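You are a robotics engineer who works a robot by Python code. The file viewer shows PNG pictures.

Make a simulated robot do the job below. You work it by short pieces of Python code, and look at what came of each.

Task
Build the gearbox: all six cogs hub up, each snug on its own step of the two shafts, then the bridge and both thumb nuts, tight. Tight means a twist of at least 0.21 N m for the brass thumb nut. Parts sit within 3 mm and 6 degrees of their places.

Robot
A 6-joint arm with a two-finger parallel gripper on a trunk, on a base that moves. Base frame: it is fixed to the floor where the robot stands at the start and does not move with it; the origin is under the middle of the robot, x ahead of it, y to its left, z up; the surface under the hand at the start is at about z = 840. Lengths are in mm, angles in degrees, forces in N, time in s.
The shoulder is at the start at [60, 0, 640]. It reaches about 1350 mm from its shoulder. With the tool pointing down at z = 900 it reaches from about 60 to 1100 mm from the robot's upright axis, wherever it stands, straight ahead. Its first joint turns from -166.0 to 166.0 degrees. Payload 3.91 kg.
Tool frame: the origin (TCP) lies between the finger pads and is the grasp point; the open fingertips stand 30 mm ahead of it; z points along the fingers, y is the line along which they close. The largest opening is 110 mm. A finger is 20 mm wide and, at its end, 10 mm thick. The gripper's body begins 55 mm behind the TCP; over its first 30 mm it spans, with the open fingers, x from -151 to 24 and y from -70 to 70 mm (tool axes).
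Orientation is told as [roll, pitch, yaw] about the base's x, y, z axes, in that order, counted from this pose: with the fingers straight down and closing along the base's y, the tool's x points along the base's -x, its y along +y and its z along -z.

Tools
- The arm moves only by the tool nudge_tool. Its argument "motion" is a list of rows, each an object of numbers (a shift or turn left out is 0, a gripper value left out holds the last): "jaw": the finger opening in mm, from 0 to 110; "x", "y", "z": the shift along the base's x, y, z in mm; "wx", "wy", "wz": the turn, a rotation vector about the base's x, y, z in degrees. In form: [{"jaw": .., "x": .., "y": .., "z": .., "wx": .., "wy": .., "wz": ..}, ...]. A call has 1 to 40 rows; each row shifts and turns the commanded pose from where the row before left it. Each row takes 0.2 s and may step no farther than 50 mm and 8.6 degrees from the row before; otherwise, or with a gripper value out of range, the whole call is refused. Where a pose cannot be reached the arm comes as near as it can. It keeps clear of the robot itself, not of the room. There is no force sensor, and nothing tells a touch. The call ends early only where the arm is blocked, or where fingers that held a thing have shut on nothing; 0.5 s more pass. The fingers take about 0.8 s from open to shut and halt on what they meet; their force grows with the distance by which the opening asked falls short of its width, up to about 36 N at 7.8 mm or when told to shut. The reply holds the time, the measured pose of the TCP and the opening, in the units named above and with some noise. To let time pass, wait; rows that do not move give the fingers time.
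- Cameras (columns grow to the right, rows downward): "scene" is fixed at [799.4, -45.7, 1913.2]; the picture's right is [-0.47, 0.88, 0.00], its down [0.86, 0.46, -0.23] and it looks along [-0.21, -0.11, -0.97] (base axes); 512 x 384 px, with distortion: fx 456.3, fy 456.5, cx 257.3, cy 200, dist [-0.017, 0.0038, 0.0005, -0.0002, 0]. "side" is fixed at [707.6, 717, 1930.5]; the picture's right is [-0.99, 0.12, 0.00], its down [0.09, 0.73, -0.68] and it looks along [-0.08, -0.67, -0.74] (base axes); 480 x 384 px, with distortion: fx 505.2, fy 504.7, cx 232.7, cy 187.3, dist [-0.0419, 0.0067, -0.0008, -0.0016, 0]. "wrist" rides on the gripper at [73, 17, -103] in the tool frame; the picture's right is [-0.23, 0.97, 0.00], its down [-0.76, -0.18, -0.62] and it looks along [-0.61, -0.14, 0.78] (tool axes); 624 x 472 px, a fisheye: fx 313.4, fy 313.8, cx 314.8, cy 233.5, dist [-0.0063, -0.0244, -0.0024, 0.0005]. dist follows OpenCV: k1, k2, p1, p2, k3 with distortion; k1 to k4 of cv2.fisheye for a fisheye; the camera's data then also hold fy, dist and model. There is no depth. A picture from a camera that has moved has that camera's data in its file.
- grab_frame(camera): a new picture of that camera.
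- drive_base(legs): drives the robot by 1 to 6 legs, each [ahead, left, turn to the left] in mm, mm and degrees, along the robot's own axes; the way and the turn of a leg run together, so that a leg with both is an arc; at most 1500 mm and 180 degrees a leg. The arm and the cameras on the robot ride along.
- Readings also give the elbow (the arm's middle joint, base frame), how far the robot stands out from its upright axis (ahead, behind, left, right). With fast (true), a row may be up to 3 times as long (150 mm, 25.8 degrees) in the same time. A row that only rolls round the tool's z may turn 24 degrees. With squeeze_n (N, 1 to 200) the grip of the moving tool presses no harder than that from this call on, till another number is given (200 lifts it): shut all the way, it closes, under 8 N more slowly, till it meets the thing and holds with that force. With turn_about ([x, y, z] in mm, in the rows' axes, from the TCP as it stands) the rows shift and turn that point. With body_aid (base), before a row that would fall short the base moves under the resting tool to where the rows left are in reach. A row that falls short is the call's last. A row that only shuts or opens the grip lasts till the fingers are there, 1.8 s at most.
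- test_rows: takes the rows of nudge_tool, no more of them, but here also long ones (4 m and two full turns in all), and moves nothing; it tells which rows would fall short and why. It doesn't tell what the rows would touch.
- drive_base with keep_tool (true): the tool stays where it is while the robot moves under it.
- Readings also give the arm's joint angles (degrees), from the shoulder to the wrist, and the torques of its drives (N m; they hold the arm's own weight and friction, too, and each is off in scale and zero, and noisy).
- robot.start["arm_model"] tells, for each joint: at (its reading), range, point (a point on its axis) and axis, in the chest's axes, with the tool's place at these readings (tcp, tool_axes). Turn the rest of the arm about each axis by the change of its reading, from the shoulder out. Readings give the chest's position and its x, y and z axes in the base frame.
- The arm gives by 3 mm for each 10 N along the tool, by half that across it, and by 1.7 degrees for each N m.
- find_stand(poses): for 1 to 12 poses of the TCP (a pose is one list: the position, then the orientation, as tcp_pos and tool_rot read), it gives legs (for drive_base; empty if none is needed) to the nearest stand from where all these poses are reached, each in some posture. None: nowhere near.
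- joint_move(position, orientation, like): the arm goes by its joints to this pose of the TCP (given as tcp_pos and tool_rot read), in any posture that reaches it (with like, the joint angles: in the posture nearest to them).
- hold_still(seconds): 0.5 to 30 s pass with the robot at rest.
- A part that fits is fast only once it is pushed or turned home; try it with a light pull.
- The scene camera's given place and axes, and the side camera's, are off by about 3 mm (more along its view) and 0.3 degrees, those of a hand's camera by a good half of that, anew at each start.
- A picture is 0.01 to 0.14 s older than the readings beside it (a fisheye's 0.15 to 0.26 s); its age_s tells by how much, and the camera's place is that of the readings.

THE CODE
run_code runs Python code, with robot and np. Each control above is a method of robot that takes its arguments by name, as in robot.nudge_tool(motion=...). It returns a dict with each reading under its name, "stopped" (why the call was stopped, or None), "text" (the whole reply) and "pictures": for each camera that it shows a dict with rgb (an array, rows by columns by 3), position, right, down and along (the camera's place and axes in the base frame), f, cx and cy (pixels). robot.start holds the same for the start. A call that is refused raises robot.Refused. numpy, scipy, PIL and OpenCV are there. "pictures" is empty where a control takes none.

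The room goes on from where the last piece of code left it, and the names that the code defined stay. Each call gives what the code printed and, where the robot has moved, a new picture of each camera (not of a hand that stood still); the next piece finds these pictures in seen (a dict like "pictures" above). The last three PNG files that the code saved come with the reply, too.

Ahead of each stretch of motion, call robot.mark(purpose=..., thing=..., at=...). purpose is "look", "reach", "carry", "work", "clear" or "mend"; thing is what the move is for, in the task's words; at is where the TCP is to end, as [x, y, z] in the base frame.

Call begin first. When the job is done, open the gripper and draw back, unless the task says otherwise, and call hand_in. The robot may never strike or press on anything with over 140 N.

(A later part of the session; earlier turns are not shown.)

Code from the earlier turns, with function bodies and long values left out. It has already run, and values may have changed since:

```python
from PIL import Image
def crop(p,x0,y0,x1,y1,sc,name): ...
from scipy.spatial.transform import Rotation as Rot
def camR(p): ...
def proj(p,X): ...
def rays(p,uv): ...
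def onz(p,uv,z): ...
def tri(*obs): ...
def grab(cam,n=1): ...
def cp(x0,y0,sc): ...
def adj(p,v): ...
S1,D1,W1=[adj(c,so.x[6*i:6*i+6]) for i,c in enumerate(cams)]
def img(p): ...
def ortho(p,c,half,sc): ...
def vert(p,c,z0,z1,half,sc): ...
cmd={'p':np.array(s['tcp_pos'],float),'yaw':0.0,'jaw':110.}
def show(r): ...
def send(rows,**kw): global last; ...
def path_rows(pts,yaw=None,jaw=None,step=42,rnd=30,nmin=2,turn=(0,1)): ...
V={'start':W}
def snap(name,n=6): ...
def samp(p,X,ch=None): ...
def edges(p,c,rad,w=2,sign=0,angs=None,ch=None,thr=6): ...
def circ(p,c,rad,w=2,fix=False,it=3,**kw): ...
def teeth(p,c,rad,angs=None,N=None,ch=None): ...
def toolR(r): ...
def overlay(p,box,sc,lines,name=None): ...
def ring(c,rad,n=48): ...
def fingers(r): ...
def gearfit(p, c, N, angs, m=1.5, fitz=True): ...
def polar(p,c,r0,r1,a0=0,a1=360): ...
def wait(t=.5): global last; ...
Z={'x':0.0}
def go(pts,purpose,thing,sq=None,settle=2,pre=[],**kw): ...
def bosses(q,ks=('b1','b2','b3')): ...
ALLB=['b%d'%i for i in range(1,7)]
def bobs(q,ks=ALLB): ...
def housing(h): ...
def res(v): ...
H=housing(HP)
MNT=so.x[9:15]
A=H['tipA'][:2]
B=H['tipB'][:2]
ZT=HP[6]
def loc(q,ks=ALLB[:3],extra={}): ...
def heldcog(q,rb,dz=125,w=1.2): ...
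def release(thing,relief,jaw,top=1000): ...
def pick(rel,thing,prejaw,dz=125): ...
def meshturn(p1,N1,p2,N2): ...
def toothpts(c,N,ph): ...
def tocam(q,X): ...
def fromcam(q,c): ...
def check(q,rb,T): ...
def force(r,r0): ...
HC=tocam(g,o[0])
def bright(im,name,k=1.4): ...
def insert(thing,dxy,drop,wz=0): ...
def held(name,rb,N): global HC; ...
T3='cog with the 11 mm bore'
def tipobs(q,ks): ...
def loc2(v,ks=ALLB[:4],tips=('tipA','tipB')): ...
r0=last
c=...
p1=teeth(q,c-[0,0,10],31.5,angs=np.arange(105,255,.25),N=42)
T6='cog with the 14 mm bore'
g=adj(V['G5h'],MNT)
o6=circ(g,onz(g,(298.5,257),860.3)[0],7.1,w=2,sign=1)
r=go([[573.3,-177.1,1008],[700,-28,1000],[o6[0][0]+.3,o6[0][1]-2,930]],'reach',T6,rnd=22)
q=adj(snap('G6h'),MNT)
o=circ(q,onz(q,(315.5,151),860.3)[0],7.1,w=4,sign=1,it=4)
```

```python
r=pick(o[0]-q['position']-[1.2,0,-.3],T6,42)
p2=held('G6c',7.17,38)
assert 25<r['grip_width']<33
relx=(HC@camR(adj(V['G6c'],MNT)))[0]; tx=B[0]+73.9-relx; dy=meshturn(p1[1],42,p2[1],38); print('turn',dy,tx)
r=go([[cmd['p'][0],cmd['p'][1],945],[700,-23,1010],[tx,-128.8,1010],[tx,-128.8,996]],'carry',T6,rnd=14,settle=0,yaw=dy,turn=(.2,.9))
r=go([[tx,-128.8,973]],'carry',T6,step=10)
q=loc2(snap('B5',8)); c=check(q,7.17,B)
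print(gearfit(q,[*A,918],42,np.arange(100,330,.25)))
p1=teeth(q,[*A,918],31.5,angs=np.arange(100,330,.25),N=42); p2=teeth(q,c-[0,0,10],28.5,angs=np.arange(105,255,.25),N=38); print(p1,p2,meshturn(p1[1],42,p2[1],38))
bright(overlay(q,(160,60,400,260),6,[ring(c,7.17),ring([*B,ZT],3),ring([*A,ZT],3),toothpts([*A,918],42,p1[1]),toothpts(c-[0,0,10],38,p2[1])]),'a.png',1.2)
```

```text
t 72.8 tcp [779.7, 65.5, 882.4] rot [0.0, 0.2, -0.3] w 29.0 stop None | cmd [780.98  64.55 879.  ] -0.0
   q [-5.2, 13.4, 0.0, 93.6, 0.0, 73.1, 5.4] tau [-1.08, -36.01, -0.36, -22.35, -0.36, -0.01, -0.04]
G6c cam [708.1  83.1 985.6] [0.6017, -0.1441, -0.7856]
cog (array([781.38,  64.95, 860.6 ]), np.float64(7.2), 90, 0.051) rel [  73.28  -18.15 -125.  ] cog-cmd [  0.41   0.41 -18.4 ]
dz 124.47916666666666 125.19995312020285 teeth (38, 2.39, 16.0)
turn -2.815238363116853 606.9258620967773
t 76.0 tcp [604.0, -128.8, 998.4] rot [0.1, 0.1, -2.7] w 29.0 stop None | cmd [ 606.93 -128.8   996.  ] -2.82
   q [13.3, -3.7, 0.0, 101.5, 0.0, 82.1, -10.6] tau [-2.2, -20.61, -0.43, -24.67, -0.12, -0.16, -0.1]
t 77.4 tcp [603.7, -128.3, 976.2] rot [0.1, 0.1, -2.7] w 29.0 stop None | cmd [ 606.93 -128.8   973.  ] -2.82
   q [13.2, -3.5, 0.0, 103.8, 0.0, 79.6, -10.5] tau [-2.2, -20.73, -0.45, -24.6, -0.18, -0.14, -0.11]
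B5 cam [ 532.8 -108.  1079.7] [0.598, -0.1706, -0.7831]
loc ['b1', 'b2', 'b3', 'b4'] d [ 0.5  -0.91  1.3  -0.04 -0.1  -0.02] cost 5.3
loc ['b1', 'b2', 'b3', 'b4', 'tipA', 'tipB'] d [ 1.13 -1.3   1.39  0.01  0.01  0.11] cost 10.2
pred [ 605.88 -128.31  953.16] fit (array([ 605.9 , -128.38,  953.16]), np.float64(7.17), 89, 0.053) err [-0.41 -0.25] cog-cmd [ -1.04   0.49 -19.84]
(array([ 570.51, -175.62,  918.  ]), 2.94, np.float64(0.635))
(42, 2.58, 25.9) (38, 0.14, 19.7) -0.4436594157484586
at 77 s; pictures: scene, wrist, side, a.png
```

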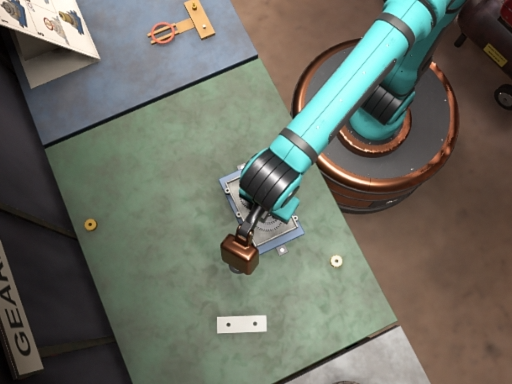

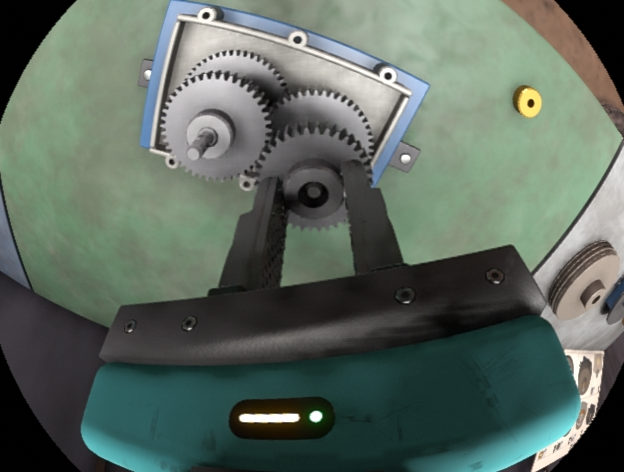

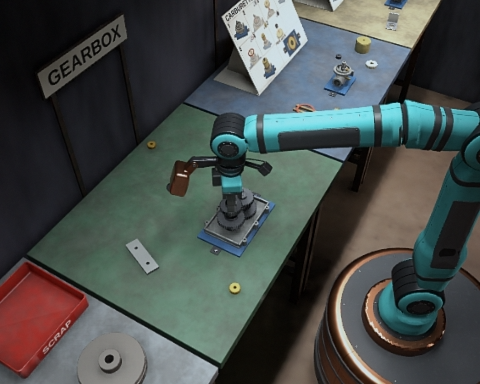

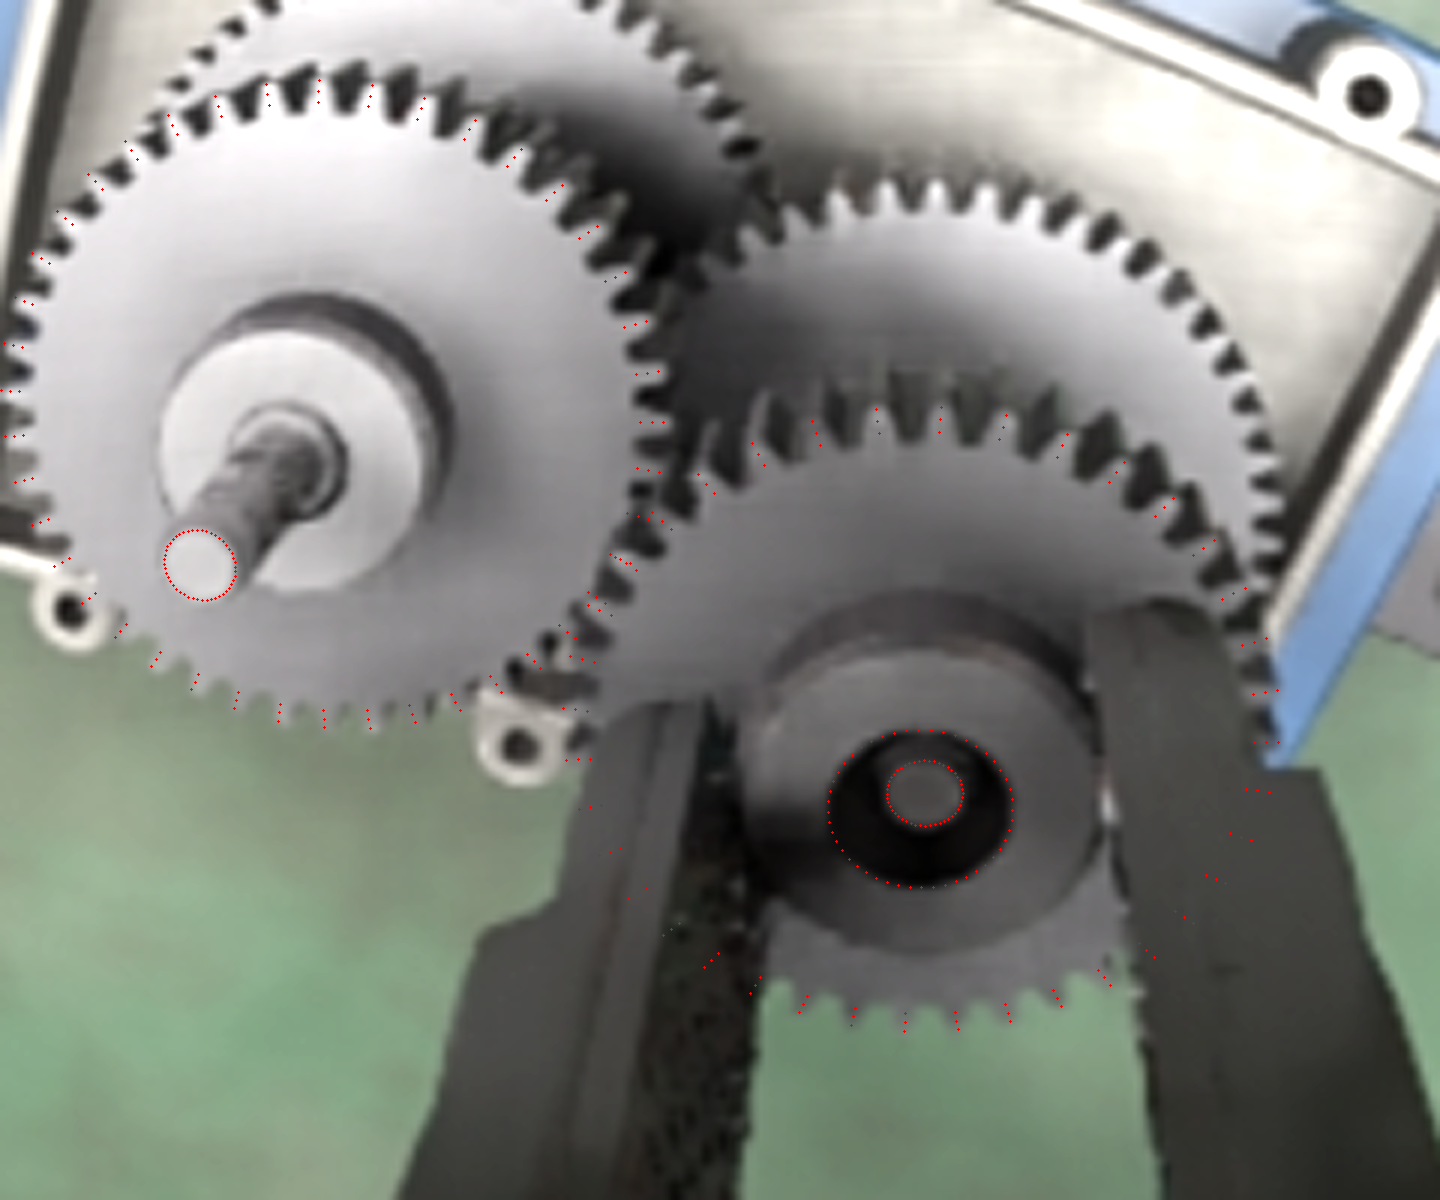

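```python
insert(T6,(.5,.2),c[2]-928.0,wz=-.6)
q=loc2(snap('B6',8)); c=check(q,7.17,B)
bright(overlay(q,(130,60,410,260),5,[ring(c,7.17)]),'a.png',1.2)
ims=[]
for n,uvs in (('G2h',[(565,153),(603.5,120)]),('G3h',[(458.5,238.5),(514,200)]),('G6h',[(168.5,270),(200,236.5)])):
    g=adj(V[n],MNT); hs=[circ(g,onz(g,u,846.5)[0],4.5,w=2,sign=1) for u in uvs]; d=hs[1][0]-hs[0][0]
    print(n,hs,np.linalg.norm(d),np.degrees(np.arctan2(d[1],d[0])),(hs[0][0]+hs[1][0])/2)
    ims.append(ortho(g,[847,-67,846.5],70,4))
ims.append(ortho(S1,[847,-67,846.5],70,4))
Image.fromarray(np.vstack([np.hstack(ims[:2]),np.hstack(ims[2:])])).save('b.png')
```

```text
t 78.8 tcp [605.6, -127.2, 971.7] rot [-0.3, 0.2, -3.3] w 29.0 stop None | cmd [ 607.43 -128.6   955.84] -3.42
   q [13.0, -3.2, 0.0, 103.9, -0.3, 79.4, -9.7] tau [-2.6, -1.66, -0.56, -3.79, 0.12, -0.11, -0.12]
F 35.879310344827594
B6 cam [ 534.9 -104.2 1074.2] [0.5962, -0.1794, -0.7825]
loc ['b1', 'b2', 'b3', 'b4'] d [-0.64  0.39 -0.75 -0.01  0.03  0.1 ] cost 2.5
loc ['b1', 'b2', 'b3', 'b4', 'tipA'] d [-0.87 -0.02 -0.95  0.1  -0.01  0.06] cost 4.1
pred [ 606.98 -127.45  950.49] fit (array([ 606.98, -127.51,  950.49]), np.float64(7.17), 85, 0.052) err [0.69 0.61] cog-cmd [-0.45  1.15 -5.35]
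G2h [(array([864.8 , -91.83, 846.5 ]), np.float64(4.36), 90, 0.091), (array([834.78, -39.38, 846.5 ]), np.float64(4.31), 90, 0.094)] 60.43432459818848 119.78203035432348 [849.79 -65.61 846.5 ]
G3h [(array([865.6 , -93.52, 846.5 ]), np.float64(4.24), 90, 0.053), (array([835.74, -41.65, 846.5 ]), np.float64(4.29), 90, 0.107)] 59.84160080592305 119.92870988885403 [850.67 -67.59 846.5 ]
G6h [(array([862.73, -95.93, 846.5 ]), np.float64(4.18), 90, 0.103), (array([832.62, -43.59, 846.5 ]), np.float64(4.33), 90, 0.089)] 60.380437225744906 119.9035617799674 [847.68 -69.76 846.5 ]
at 79 s; pictures: scene, wrist, side, a.png, b.png
```

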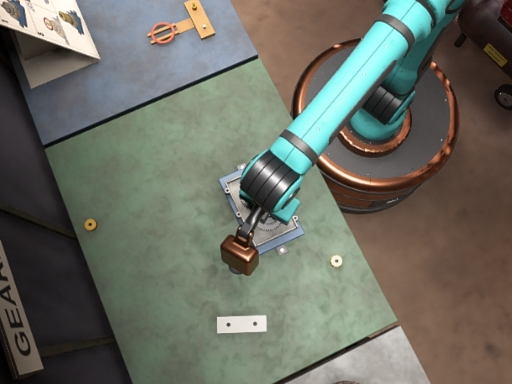

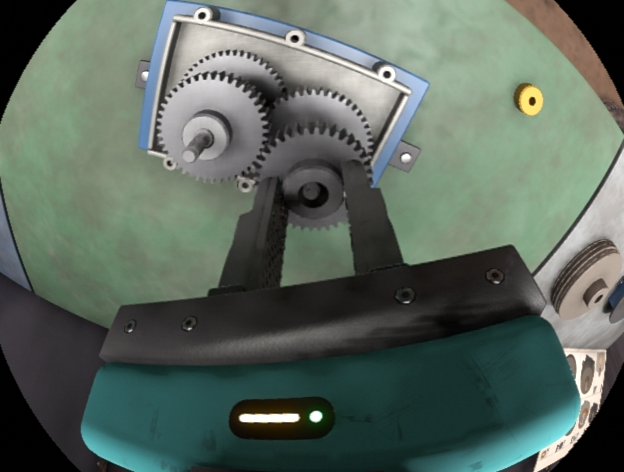

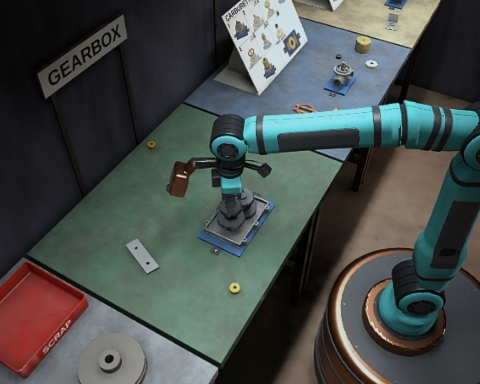

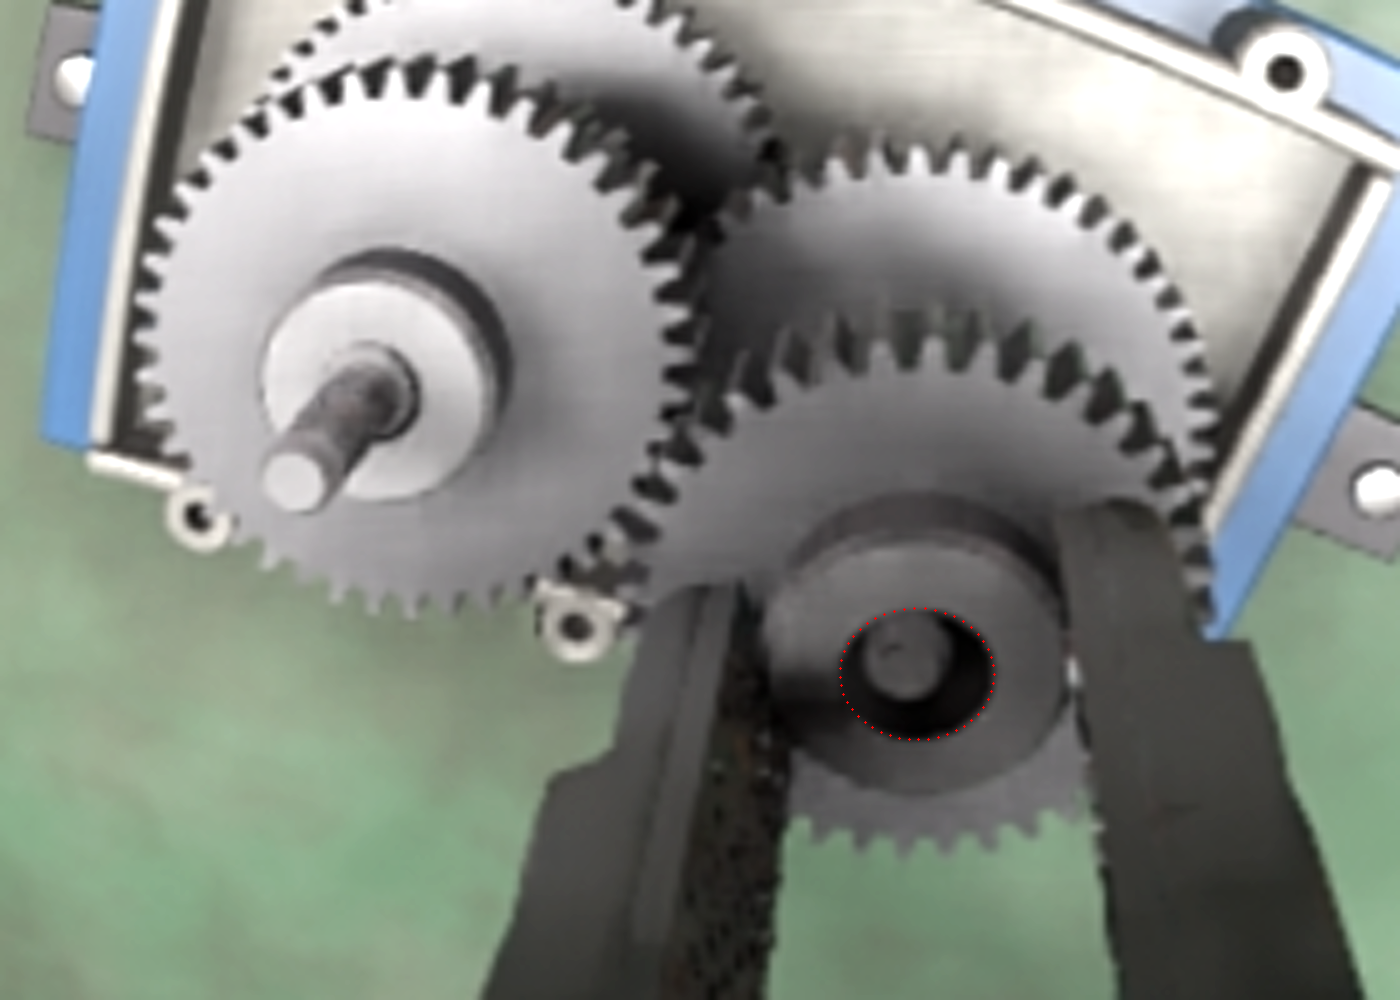

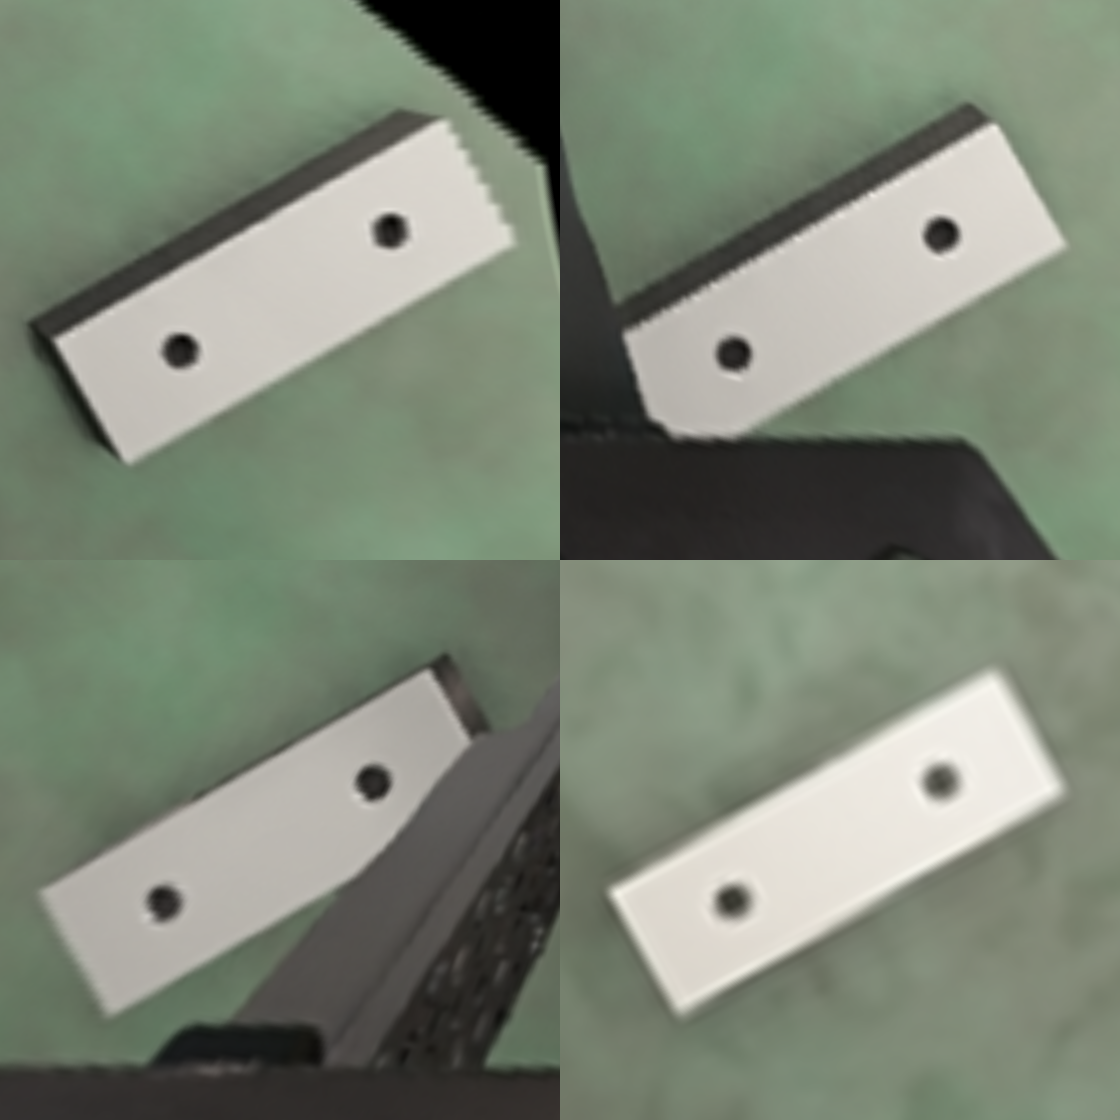

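```python
robot.mark(purpose='mend',thing=T6,at=[606.8,-129.2,972])
r=send([{'z':8},{'z':7.7},{'x':-.6,'y':-.6},Z,Z])
q=loc2(snap('B7',8)); c=check(q,7.17,B)
print(circ(q,[*B,ZT],3.05,w=1,sign=-1,thr=3))
p1=teeth(q,[*A,918],31.5,angs=np.arange(100,330,.25),N=42); p2=teeth(q,c-[0,0,10],28.5,angs=np.arange(105,255,.25),N=38); print(p1,p2,meshturn(p1[1],42,p2[1],38))
bright(overlay(q,(260,130,370,230),10,[ring(c,7.17),ring([*B,ZT],3)]),'a.png',1.8)
```

```text
t 79.8 tcp [606.1, -126.8, 972.7] rot [0.0, 0.3, -3.2] w 29.0 stop None | cmd [ 606.83 -129.2   971.54] -3.42
   q [13.2, -3.4, 0.0, 103.8, 0.0, 79.5, -10.0] tau [-1.48, -21.96, -0.6, -24.67, -0.29, 0.0, -0.13]
B7 cam [ 533.9 -107.1 1077.1] [0.5962, -0.1738, -0.7838]
loc ['b1', 'b2', 'b3', 'b4'] d [ 0.06 -0.23  1.52  0.04 -0.07  0.01] cost 4.5
loc ['b1', 'b2', 'b3', 'b4', 'tipA'] d [ 0.66 -0.34  1.79  0.02  0.05  0.11] cost 7.3
pred [ 607.56 -128.54  950.76] fit (array([ 607.59, -128.61,  950.76]), np.float64(7.15), 88, 0.055) err [ 1.27 -0.48] cog-cmd [  0.73   0.66 -20.78]
(array([ 606.34, -128.46,  950.02]), np.float64(3.16), 87, 0.143)
(42, 2.61, 27.0) (38, -0.18, 20.9) -0.15681731048531028
at 80 s; pictures: scene, wrist, side, a.png
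```

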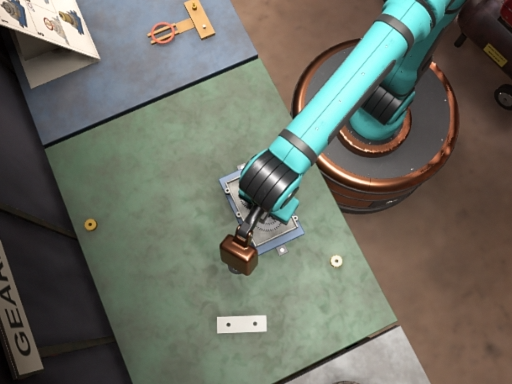

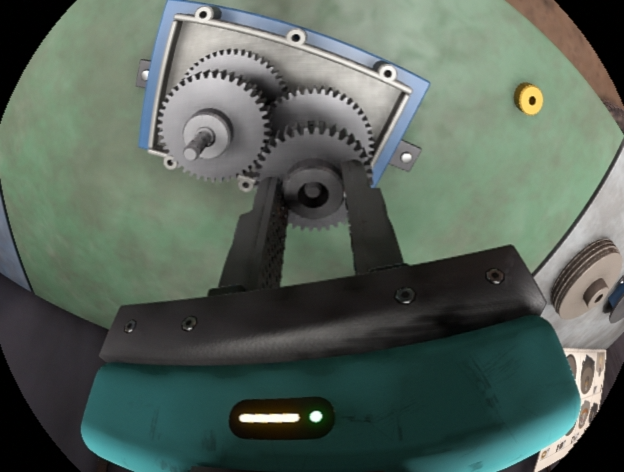

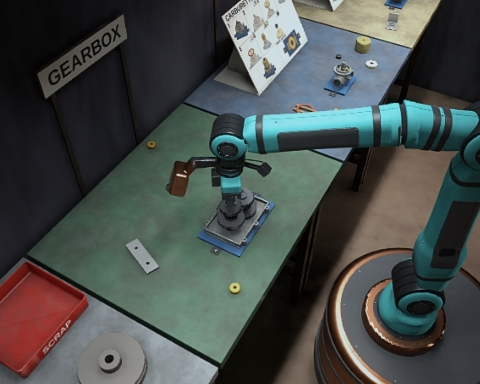

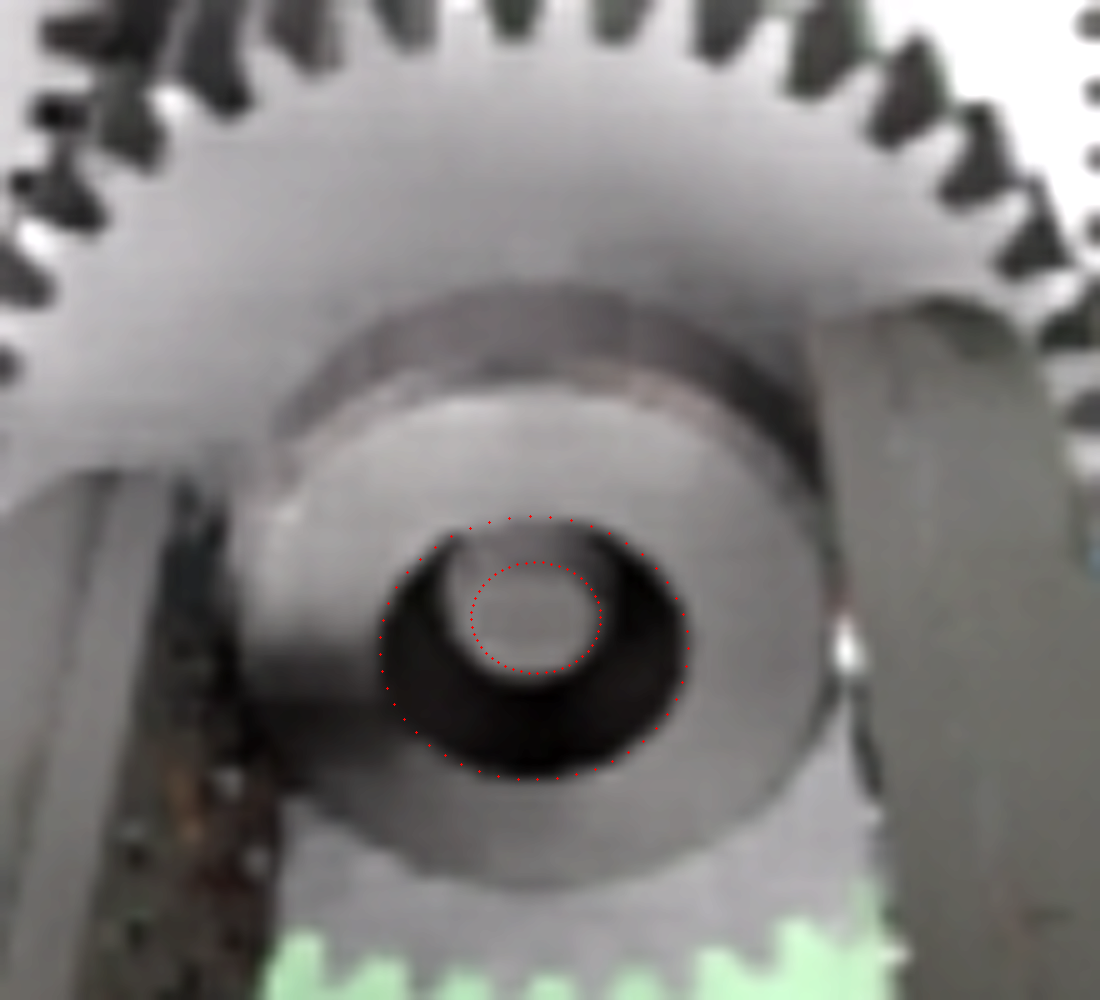

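```python
r0=last
robot.mark(purpose='mend',thing=T6,at=[605.8,-129.1,967])
r=send([{'x':-.7,'y':.1,'z':-.3},{'x':-.3,'z':-.6},{'z':-1},{'z':-1.3},{'z':-1.3},Z,Z]); print('F',force(r,r0))
q=loc2(snap('B8',8)); c=check(q,7.17,B)
print(circ(q,[*B,ZT],3.05,w=1,sign=-1,thr=3))
bright(overlay(q,(260,130,370,230),10,[ring(c,7.17),ring([*B,ZT],3)]),'a.png',1.8)
```

```text
t 81.3 tcp [603.7, -127.7, 969.4] rot [0.0, 0.2, -3.2] w 29.0 stop None | cmd [ 605.83 -129.1   967.04] -3.42
   q [13.3, -3.5, 0.0, 104.4, 0.0, 79.1, -10.0] tau [-1.41, -21.79, -0.42, -23.82, -0.38, 0.04, -0.12]
F 1.465517241379313
B8 cam [ 533.2 -107.  1073. ] [0.5969, -0.1746, -0.7832]
loc ['b1', 'b2', 'b3', 'b4'] d [ 0.08 -0.26  0.1  -0.06  0.01 -0.02] cost 1.0
loc ['b1', 'b2', 'b3', 'b4', 'tipA', 'tipB'] d [ 0.5  -0.65  0.08  0.02  0.08  0.07] cost 4.8
pred [ 605.65 -128.41  947.9 ] fit (array([ 605.67, -128.47,  947.9 ]), np.float64(7.14), 90, 0.055) err [-0.64 -0.35] cog-cmd [ -0.18   0.69 -19.14]
(array([ 606.36, -128.16,  950.02]), np.float64(3.16), 90, 0.055)
at 81 s; pictures: scene, wrist, side, a.png
```

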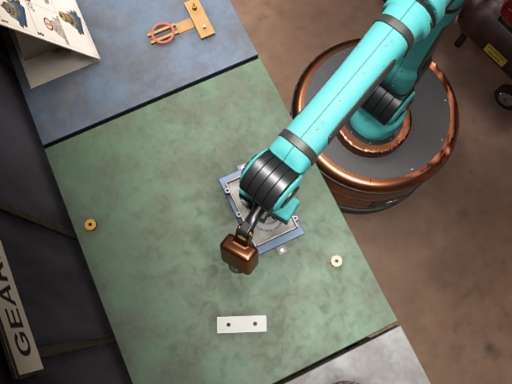

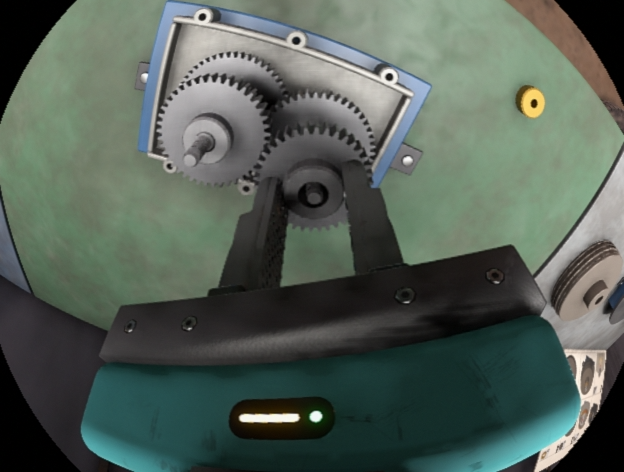

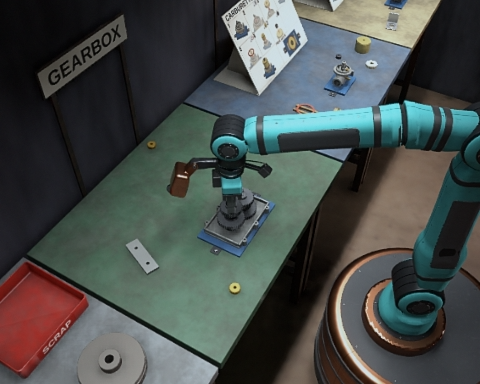

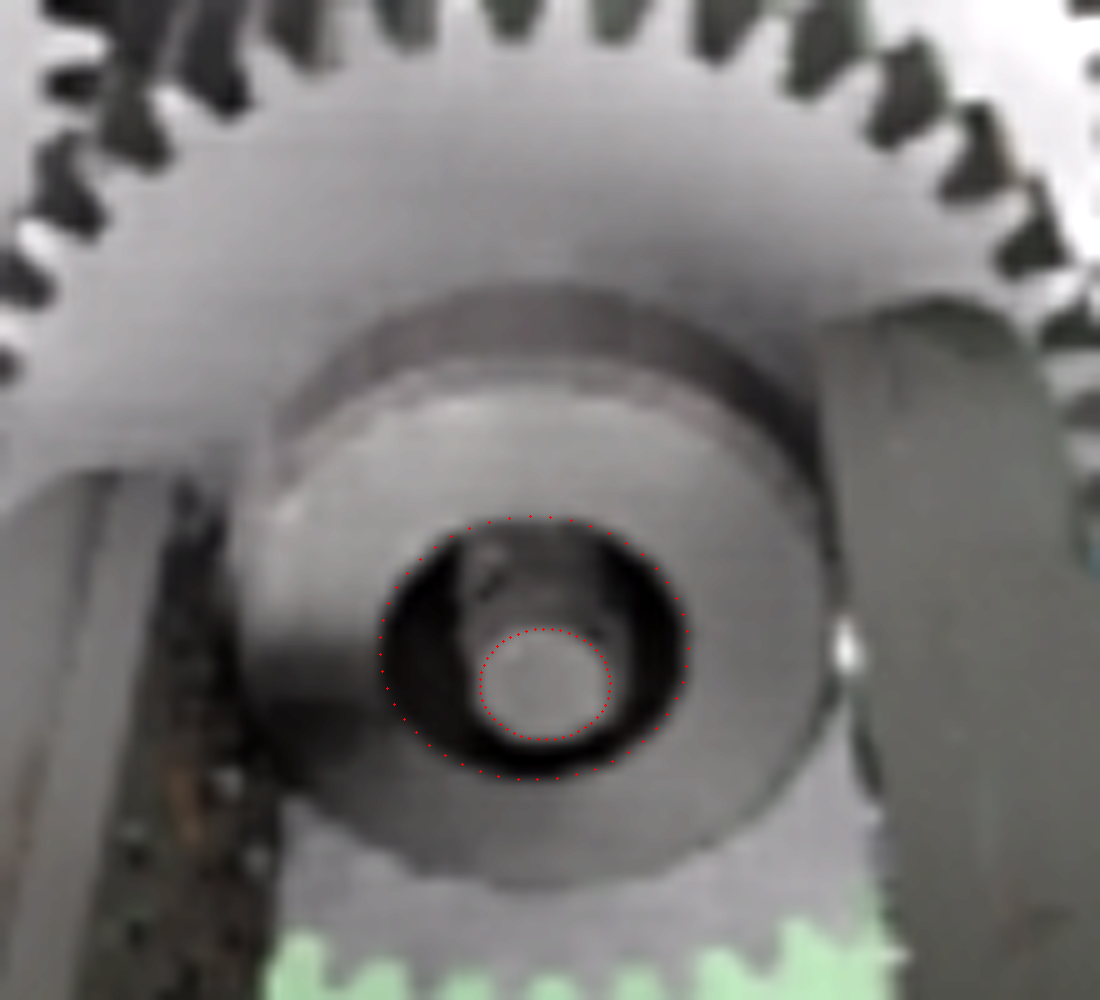

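```python
insert(T6,(.5,.2),c[2]-928.3)
q=loc2(snap('B9',8)); c=check(q,7.17,B)
bright(overlay(q,(130,60,410,260),5,[ring(c,7.17)]),'a.png',1.2)
```

```text
t 82.5 tcp [603.9, -127.7, 957.7] rot [0.0, 0.3, -3.2] w 29.0 stop None | cmd [ 606.33 -128.9   955.44] -3.42
   q [13.2, -3.3, 0.0, 105.4, 0.0, 77.9, -10.0] tau [-1.2, -21.62, -0.42, -24.13, -0.16, -0.17, -0.15]
F -0.5344827586206875
t 83.8 tcp [604.1, -127.4, 949.9] rot [0.0, 0.2, -3.2] w 29.0 stop None | cmd [ 606.33 -128.9   943.44] -3.42
   q [13.2, -3.2, 0.0, 106.1, 0.0, 77.0, -10.0] tau [-0.43, -15.65, -0.47, -19.1, -0.61, -0.43, -0.2]
F 8.137931034482758
B9 cam [ 533.4 -107.  1052.2] [0.5974, -0.1751, -0.7826]
loc ['b1', 'b2', 'b3', 'b4'] d [-0.47  0.5   0.22 -0.33 -0.14 -0.23] cost 23.0
loc ['b1', 'b2', 'b3', 'b4', 'tipA'] d [ 0.16  0.62  0.57 -0.42 -0.01 -0.12] cost 26.5
pred [ 606.26 -128.65  927.  ] fit (array([ 606.41, -128.77,  927.  ]), np.float64(7.36), 83, 0.171) err [-0.02 -0.59] cog-cmd [ -0.06   0.25 -16.44]
at 84 s; pictures: scene, wrist, side, a.png
```

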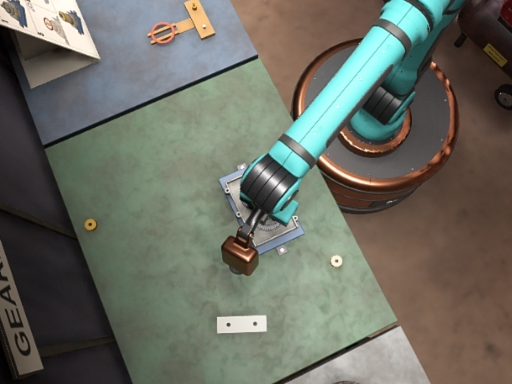

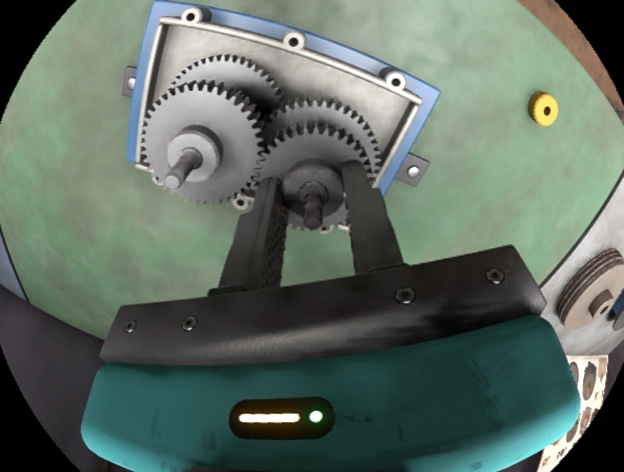

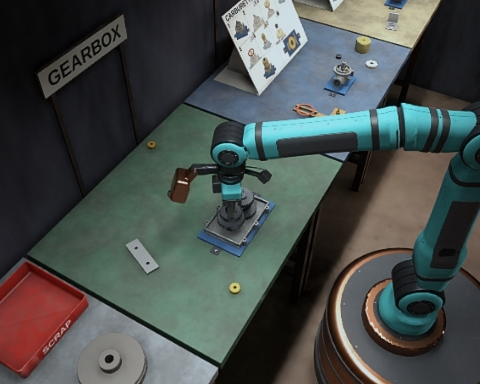

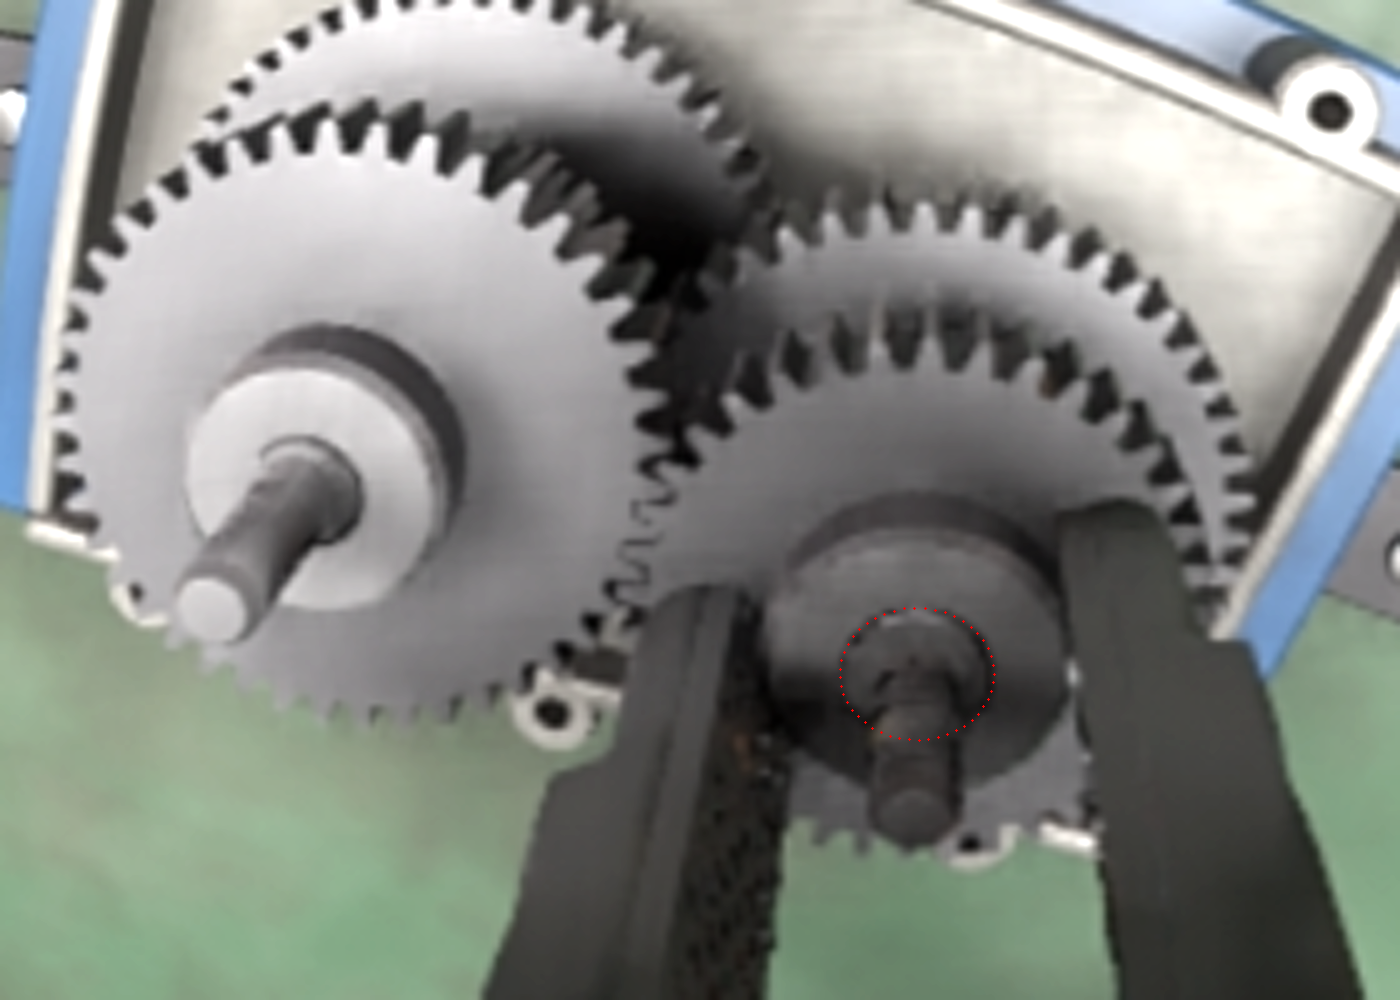

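```python
release(T6,3.5,52)
rows=path_rows([[606.3,-128.9,1008],[750,-92,1000],[849.3,-68,915]],rnd=22,yaw=119.9,turn=(.06,.97)); print(len(rows),robot.test_rows(motion=rows)['text'])
r=go([[606.3,-128.9,1008],[750,-92,1000],[849.3,-68,915]],'reach','bridge',rnd=22,yaw=119.9,turn=(.06,.97))
q=adj(snap('Brh'),MNT)
def holes(q,cs,w=2.5):
    hs=[circ(q,c,4.35,w=w,sign=1,it=4) for c in cs]; d=hs[1][0]-hs[0][0]; m=(hs[0][0]+hs[1][0])/2; L=np.linalg.norm(d); an=np.degrees(np.arctan2(d[1],d[0]))
    print(hs,'L',L,'ang',an,'mid',m); return hs,m,L,an
hs,m,L,an=holes(q,[[864.3,-93.6,846.5],[834.3,-41.6,846.5]],3.5)
def Rz(a): return Rot.from_euler('z',a,degrees=True).as_matrix()
print('rel',(m-q['position'])@Rz(cmd['yaw'])*60/L)
overlay(q,(200,20,440,280),4,[ring(h[0],h[1]) for h in hs],'a.png')
```

```text
t 84.5 tcp [603.9, -127.5, 950.0] rot [0.0, 0.2, -3.3] w 52.0 stop None | cmd [ 606.33 -128.9   946.94] -3.42
   q [13.2, -3.2, 0.0, 106.2, 0.0, 77.0, -10.0] tau [-1.54, -19.98, -0.43, -22.11, -0.29, 0.05, -0.14]
19 every row is in reach
t 88.8 tcp [847.7, -66.0, 917.6] rot [0.3, -0.1, 119.6] w 52.0 stop None | cmd [849.3 -68.  915. ] 119.9
   q [4.8, 19.3, 0.0, 81.5, -0.1, 79.0, -124.4] tau [-1.66, -42.28, -0.55, -22.32, -0.1, 0.06, -0.12]
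Brh cam [ 868.8 -137.6 1020. ] [-0.1776, 0.5964, -0.7827]
[(array([861.03, -89.96, 846.5 ]), np.float64(4.4), 90, 0.052), (array([831.82, -38.46, 846.5 ]), np.float64(4.37), 90, 0.052)] L 59.20858938559976 ang 119.56535531486338 mid [846.42 -64.21 846.5 ]
rel [  75.78  -17.42 -175.82]
at 89 s; pictures: scene, wrist, side, a.png
```

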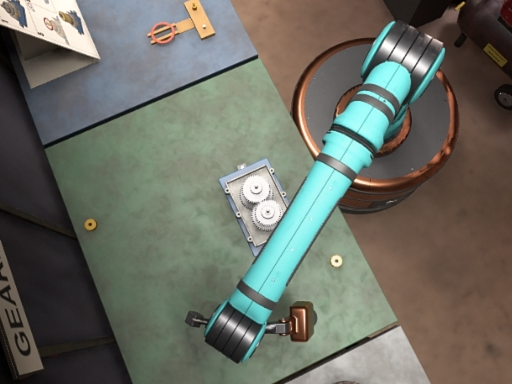

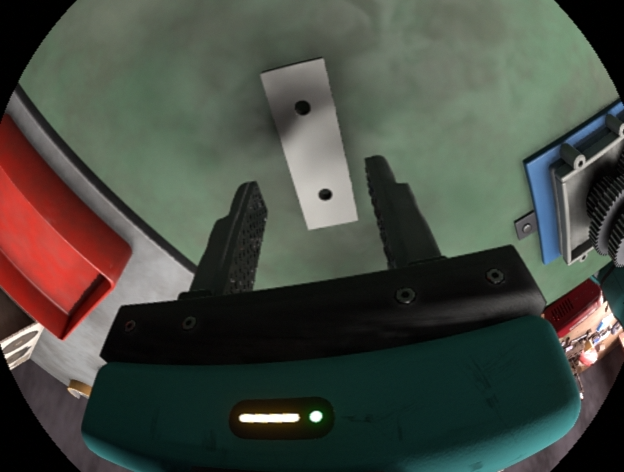

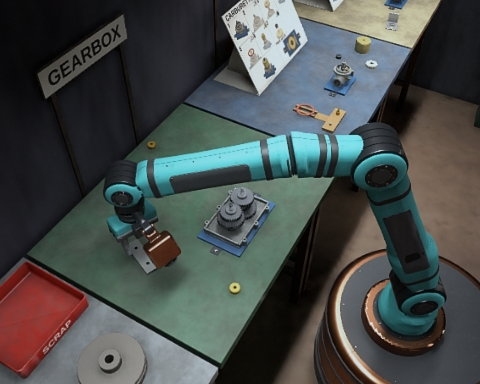

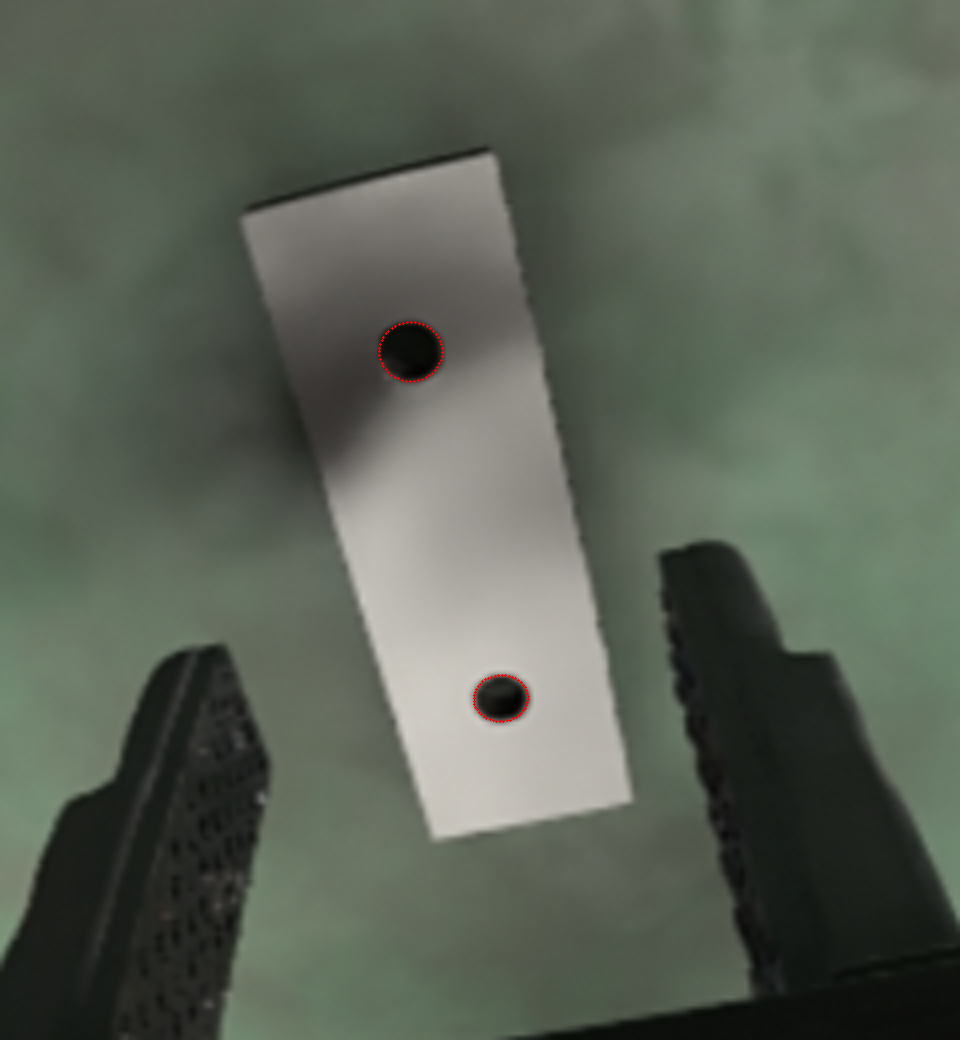

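```python
t=cmd['p']+Rz(cmd['yaw'])@np.array([2.0,.3,-47.4])
robot.mark(purpose='reach',thing='bridge',at=[float(x) for x in t])
r=send(path_rows([t],step=18,jaw=48)+[Z,{'jaw':0},Z])
q=adj(snap('Brc',8),MNT)
m0=q['position']+Rz(cmd['yaw'])@np.array([73.6,-17.8,-128.4]); u=Rz(cmd['yaw'])@np.array([30,0,0])
hs,m,L,an=holes(q,[m0-u,m0+u],3.5); print('rel',(m-q['position'])@Rz(cmd['yaw'])*60/L)
bright(overlay(q,(200,40,440,290),5,[ring(h[0],h[1]) for h in hs]),'a.png')
```

```text
t 90.9 tcp [846.5, -65.1, 869.9] rot [0.2, 0.0, 120.1] w 35.1 stop None | cmd [848.04 -66.42 867.6 ] 119.9
   q [4.7, 19.9, 0.0, 85.7, 0.0, 74.2, -124.8] tau [-1.64, -40.37, -0.6, -19.1, -0.29, 0.46, -0.11]
Brc cam [ 868.8 -135.   974.4] [-0.1843, 0.5957, -0.7817]
[(array([861.85, -87.13, 846.  ]), np.float64(4.58), 90, 0.061), (array([831.17, -34.53, 846.  ]), np.float64(4.52), 90, 0.053)] L 60.895423758544176 ang 120.2515230645541 mid [846.51 -60.83 846.  ]
rel [  74.3   -17.4  -126.51]
at 91 s; pictures: scene, wrist, side, a.png
```

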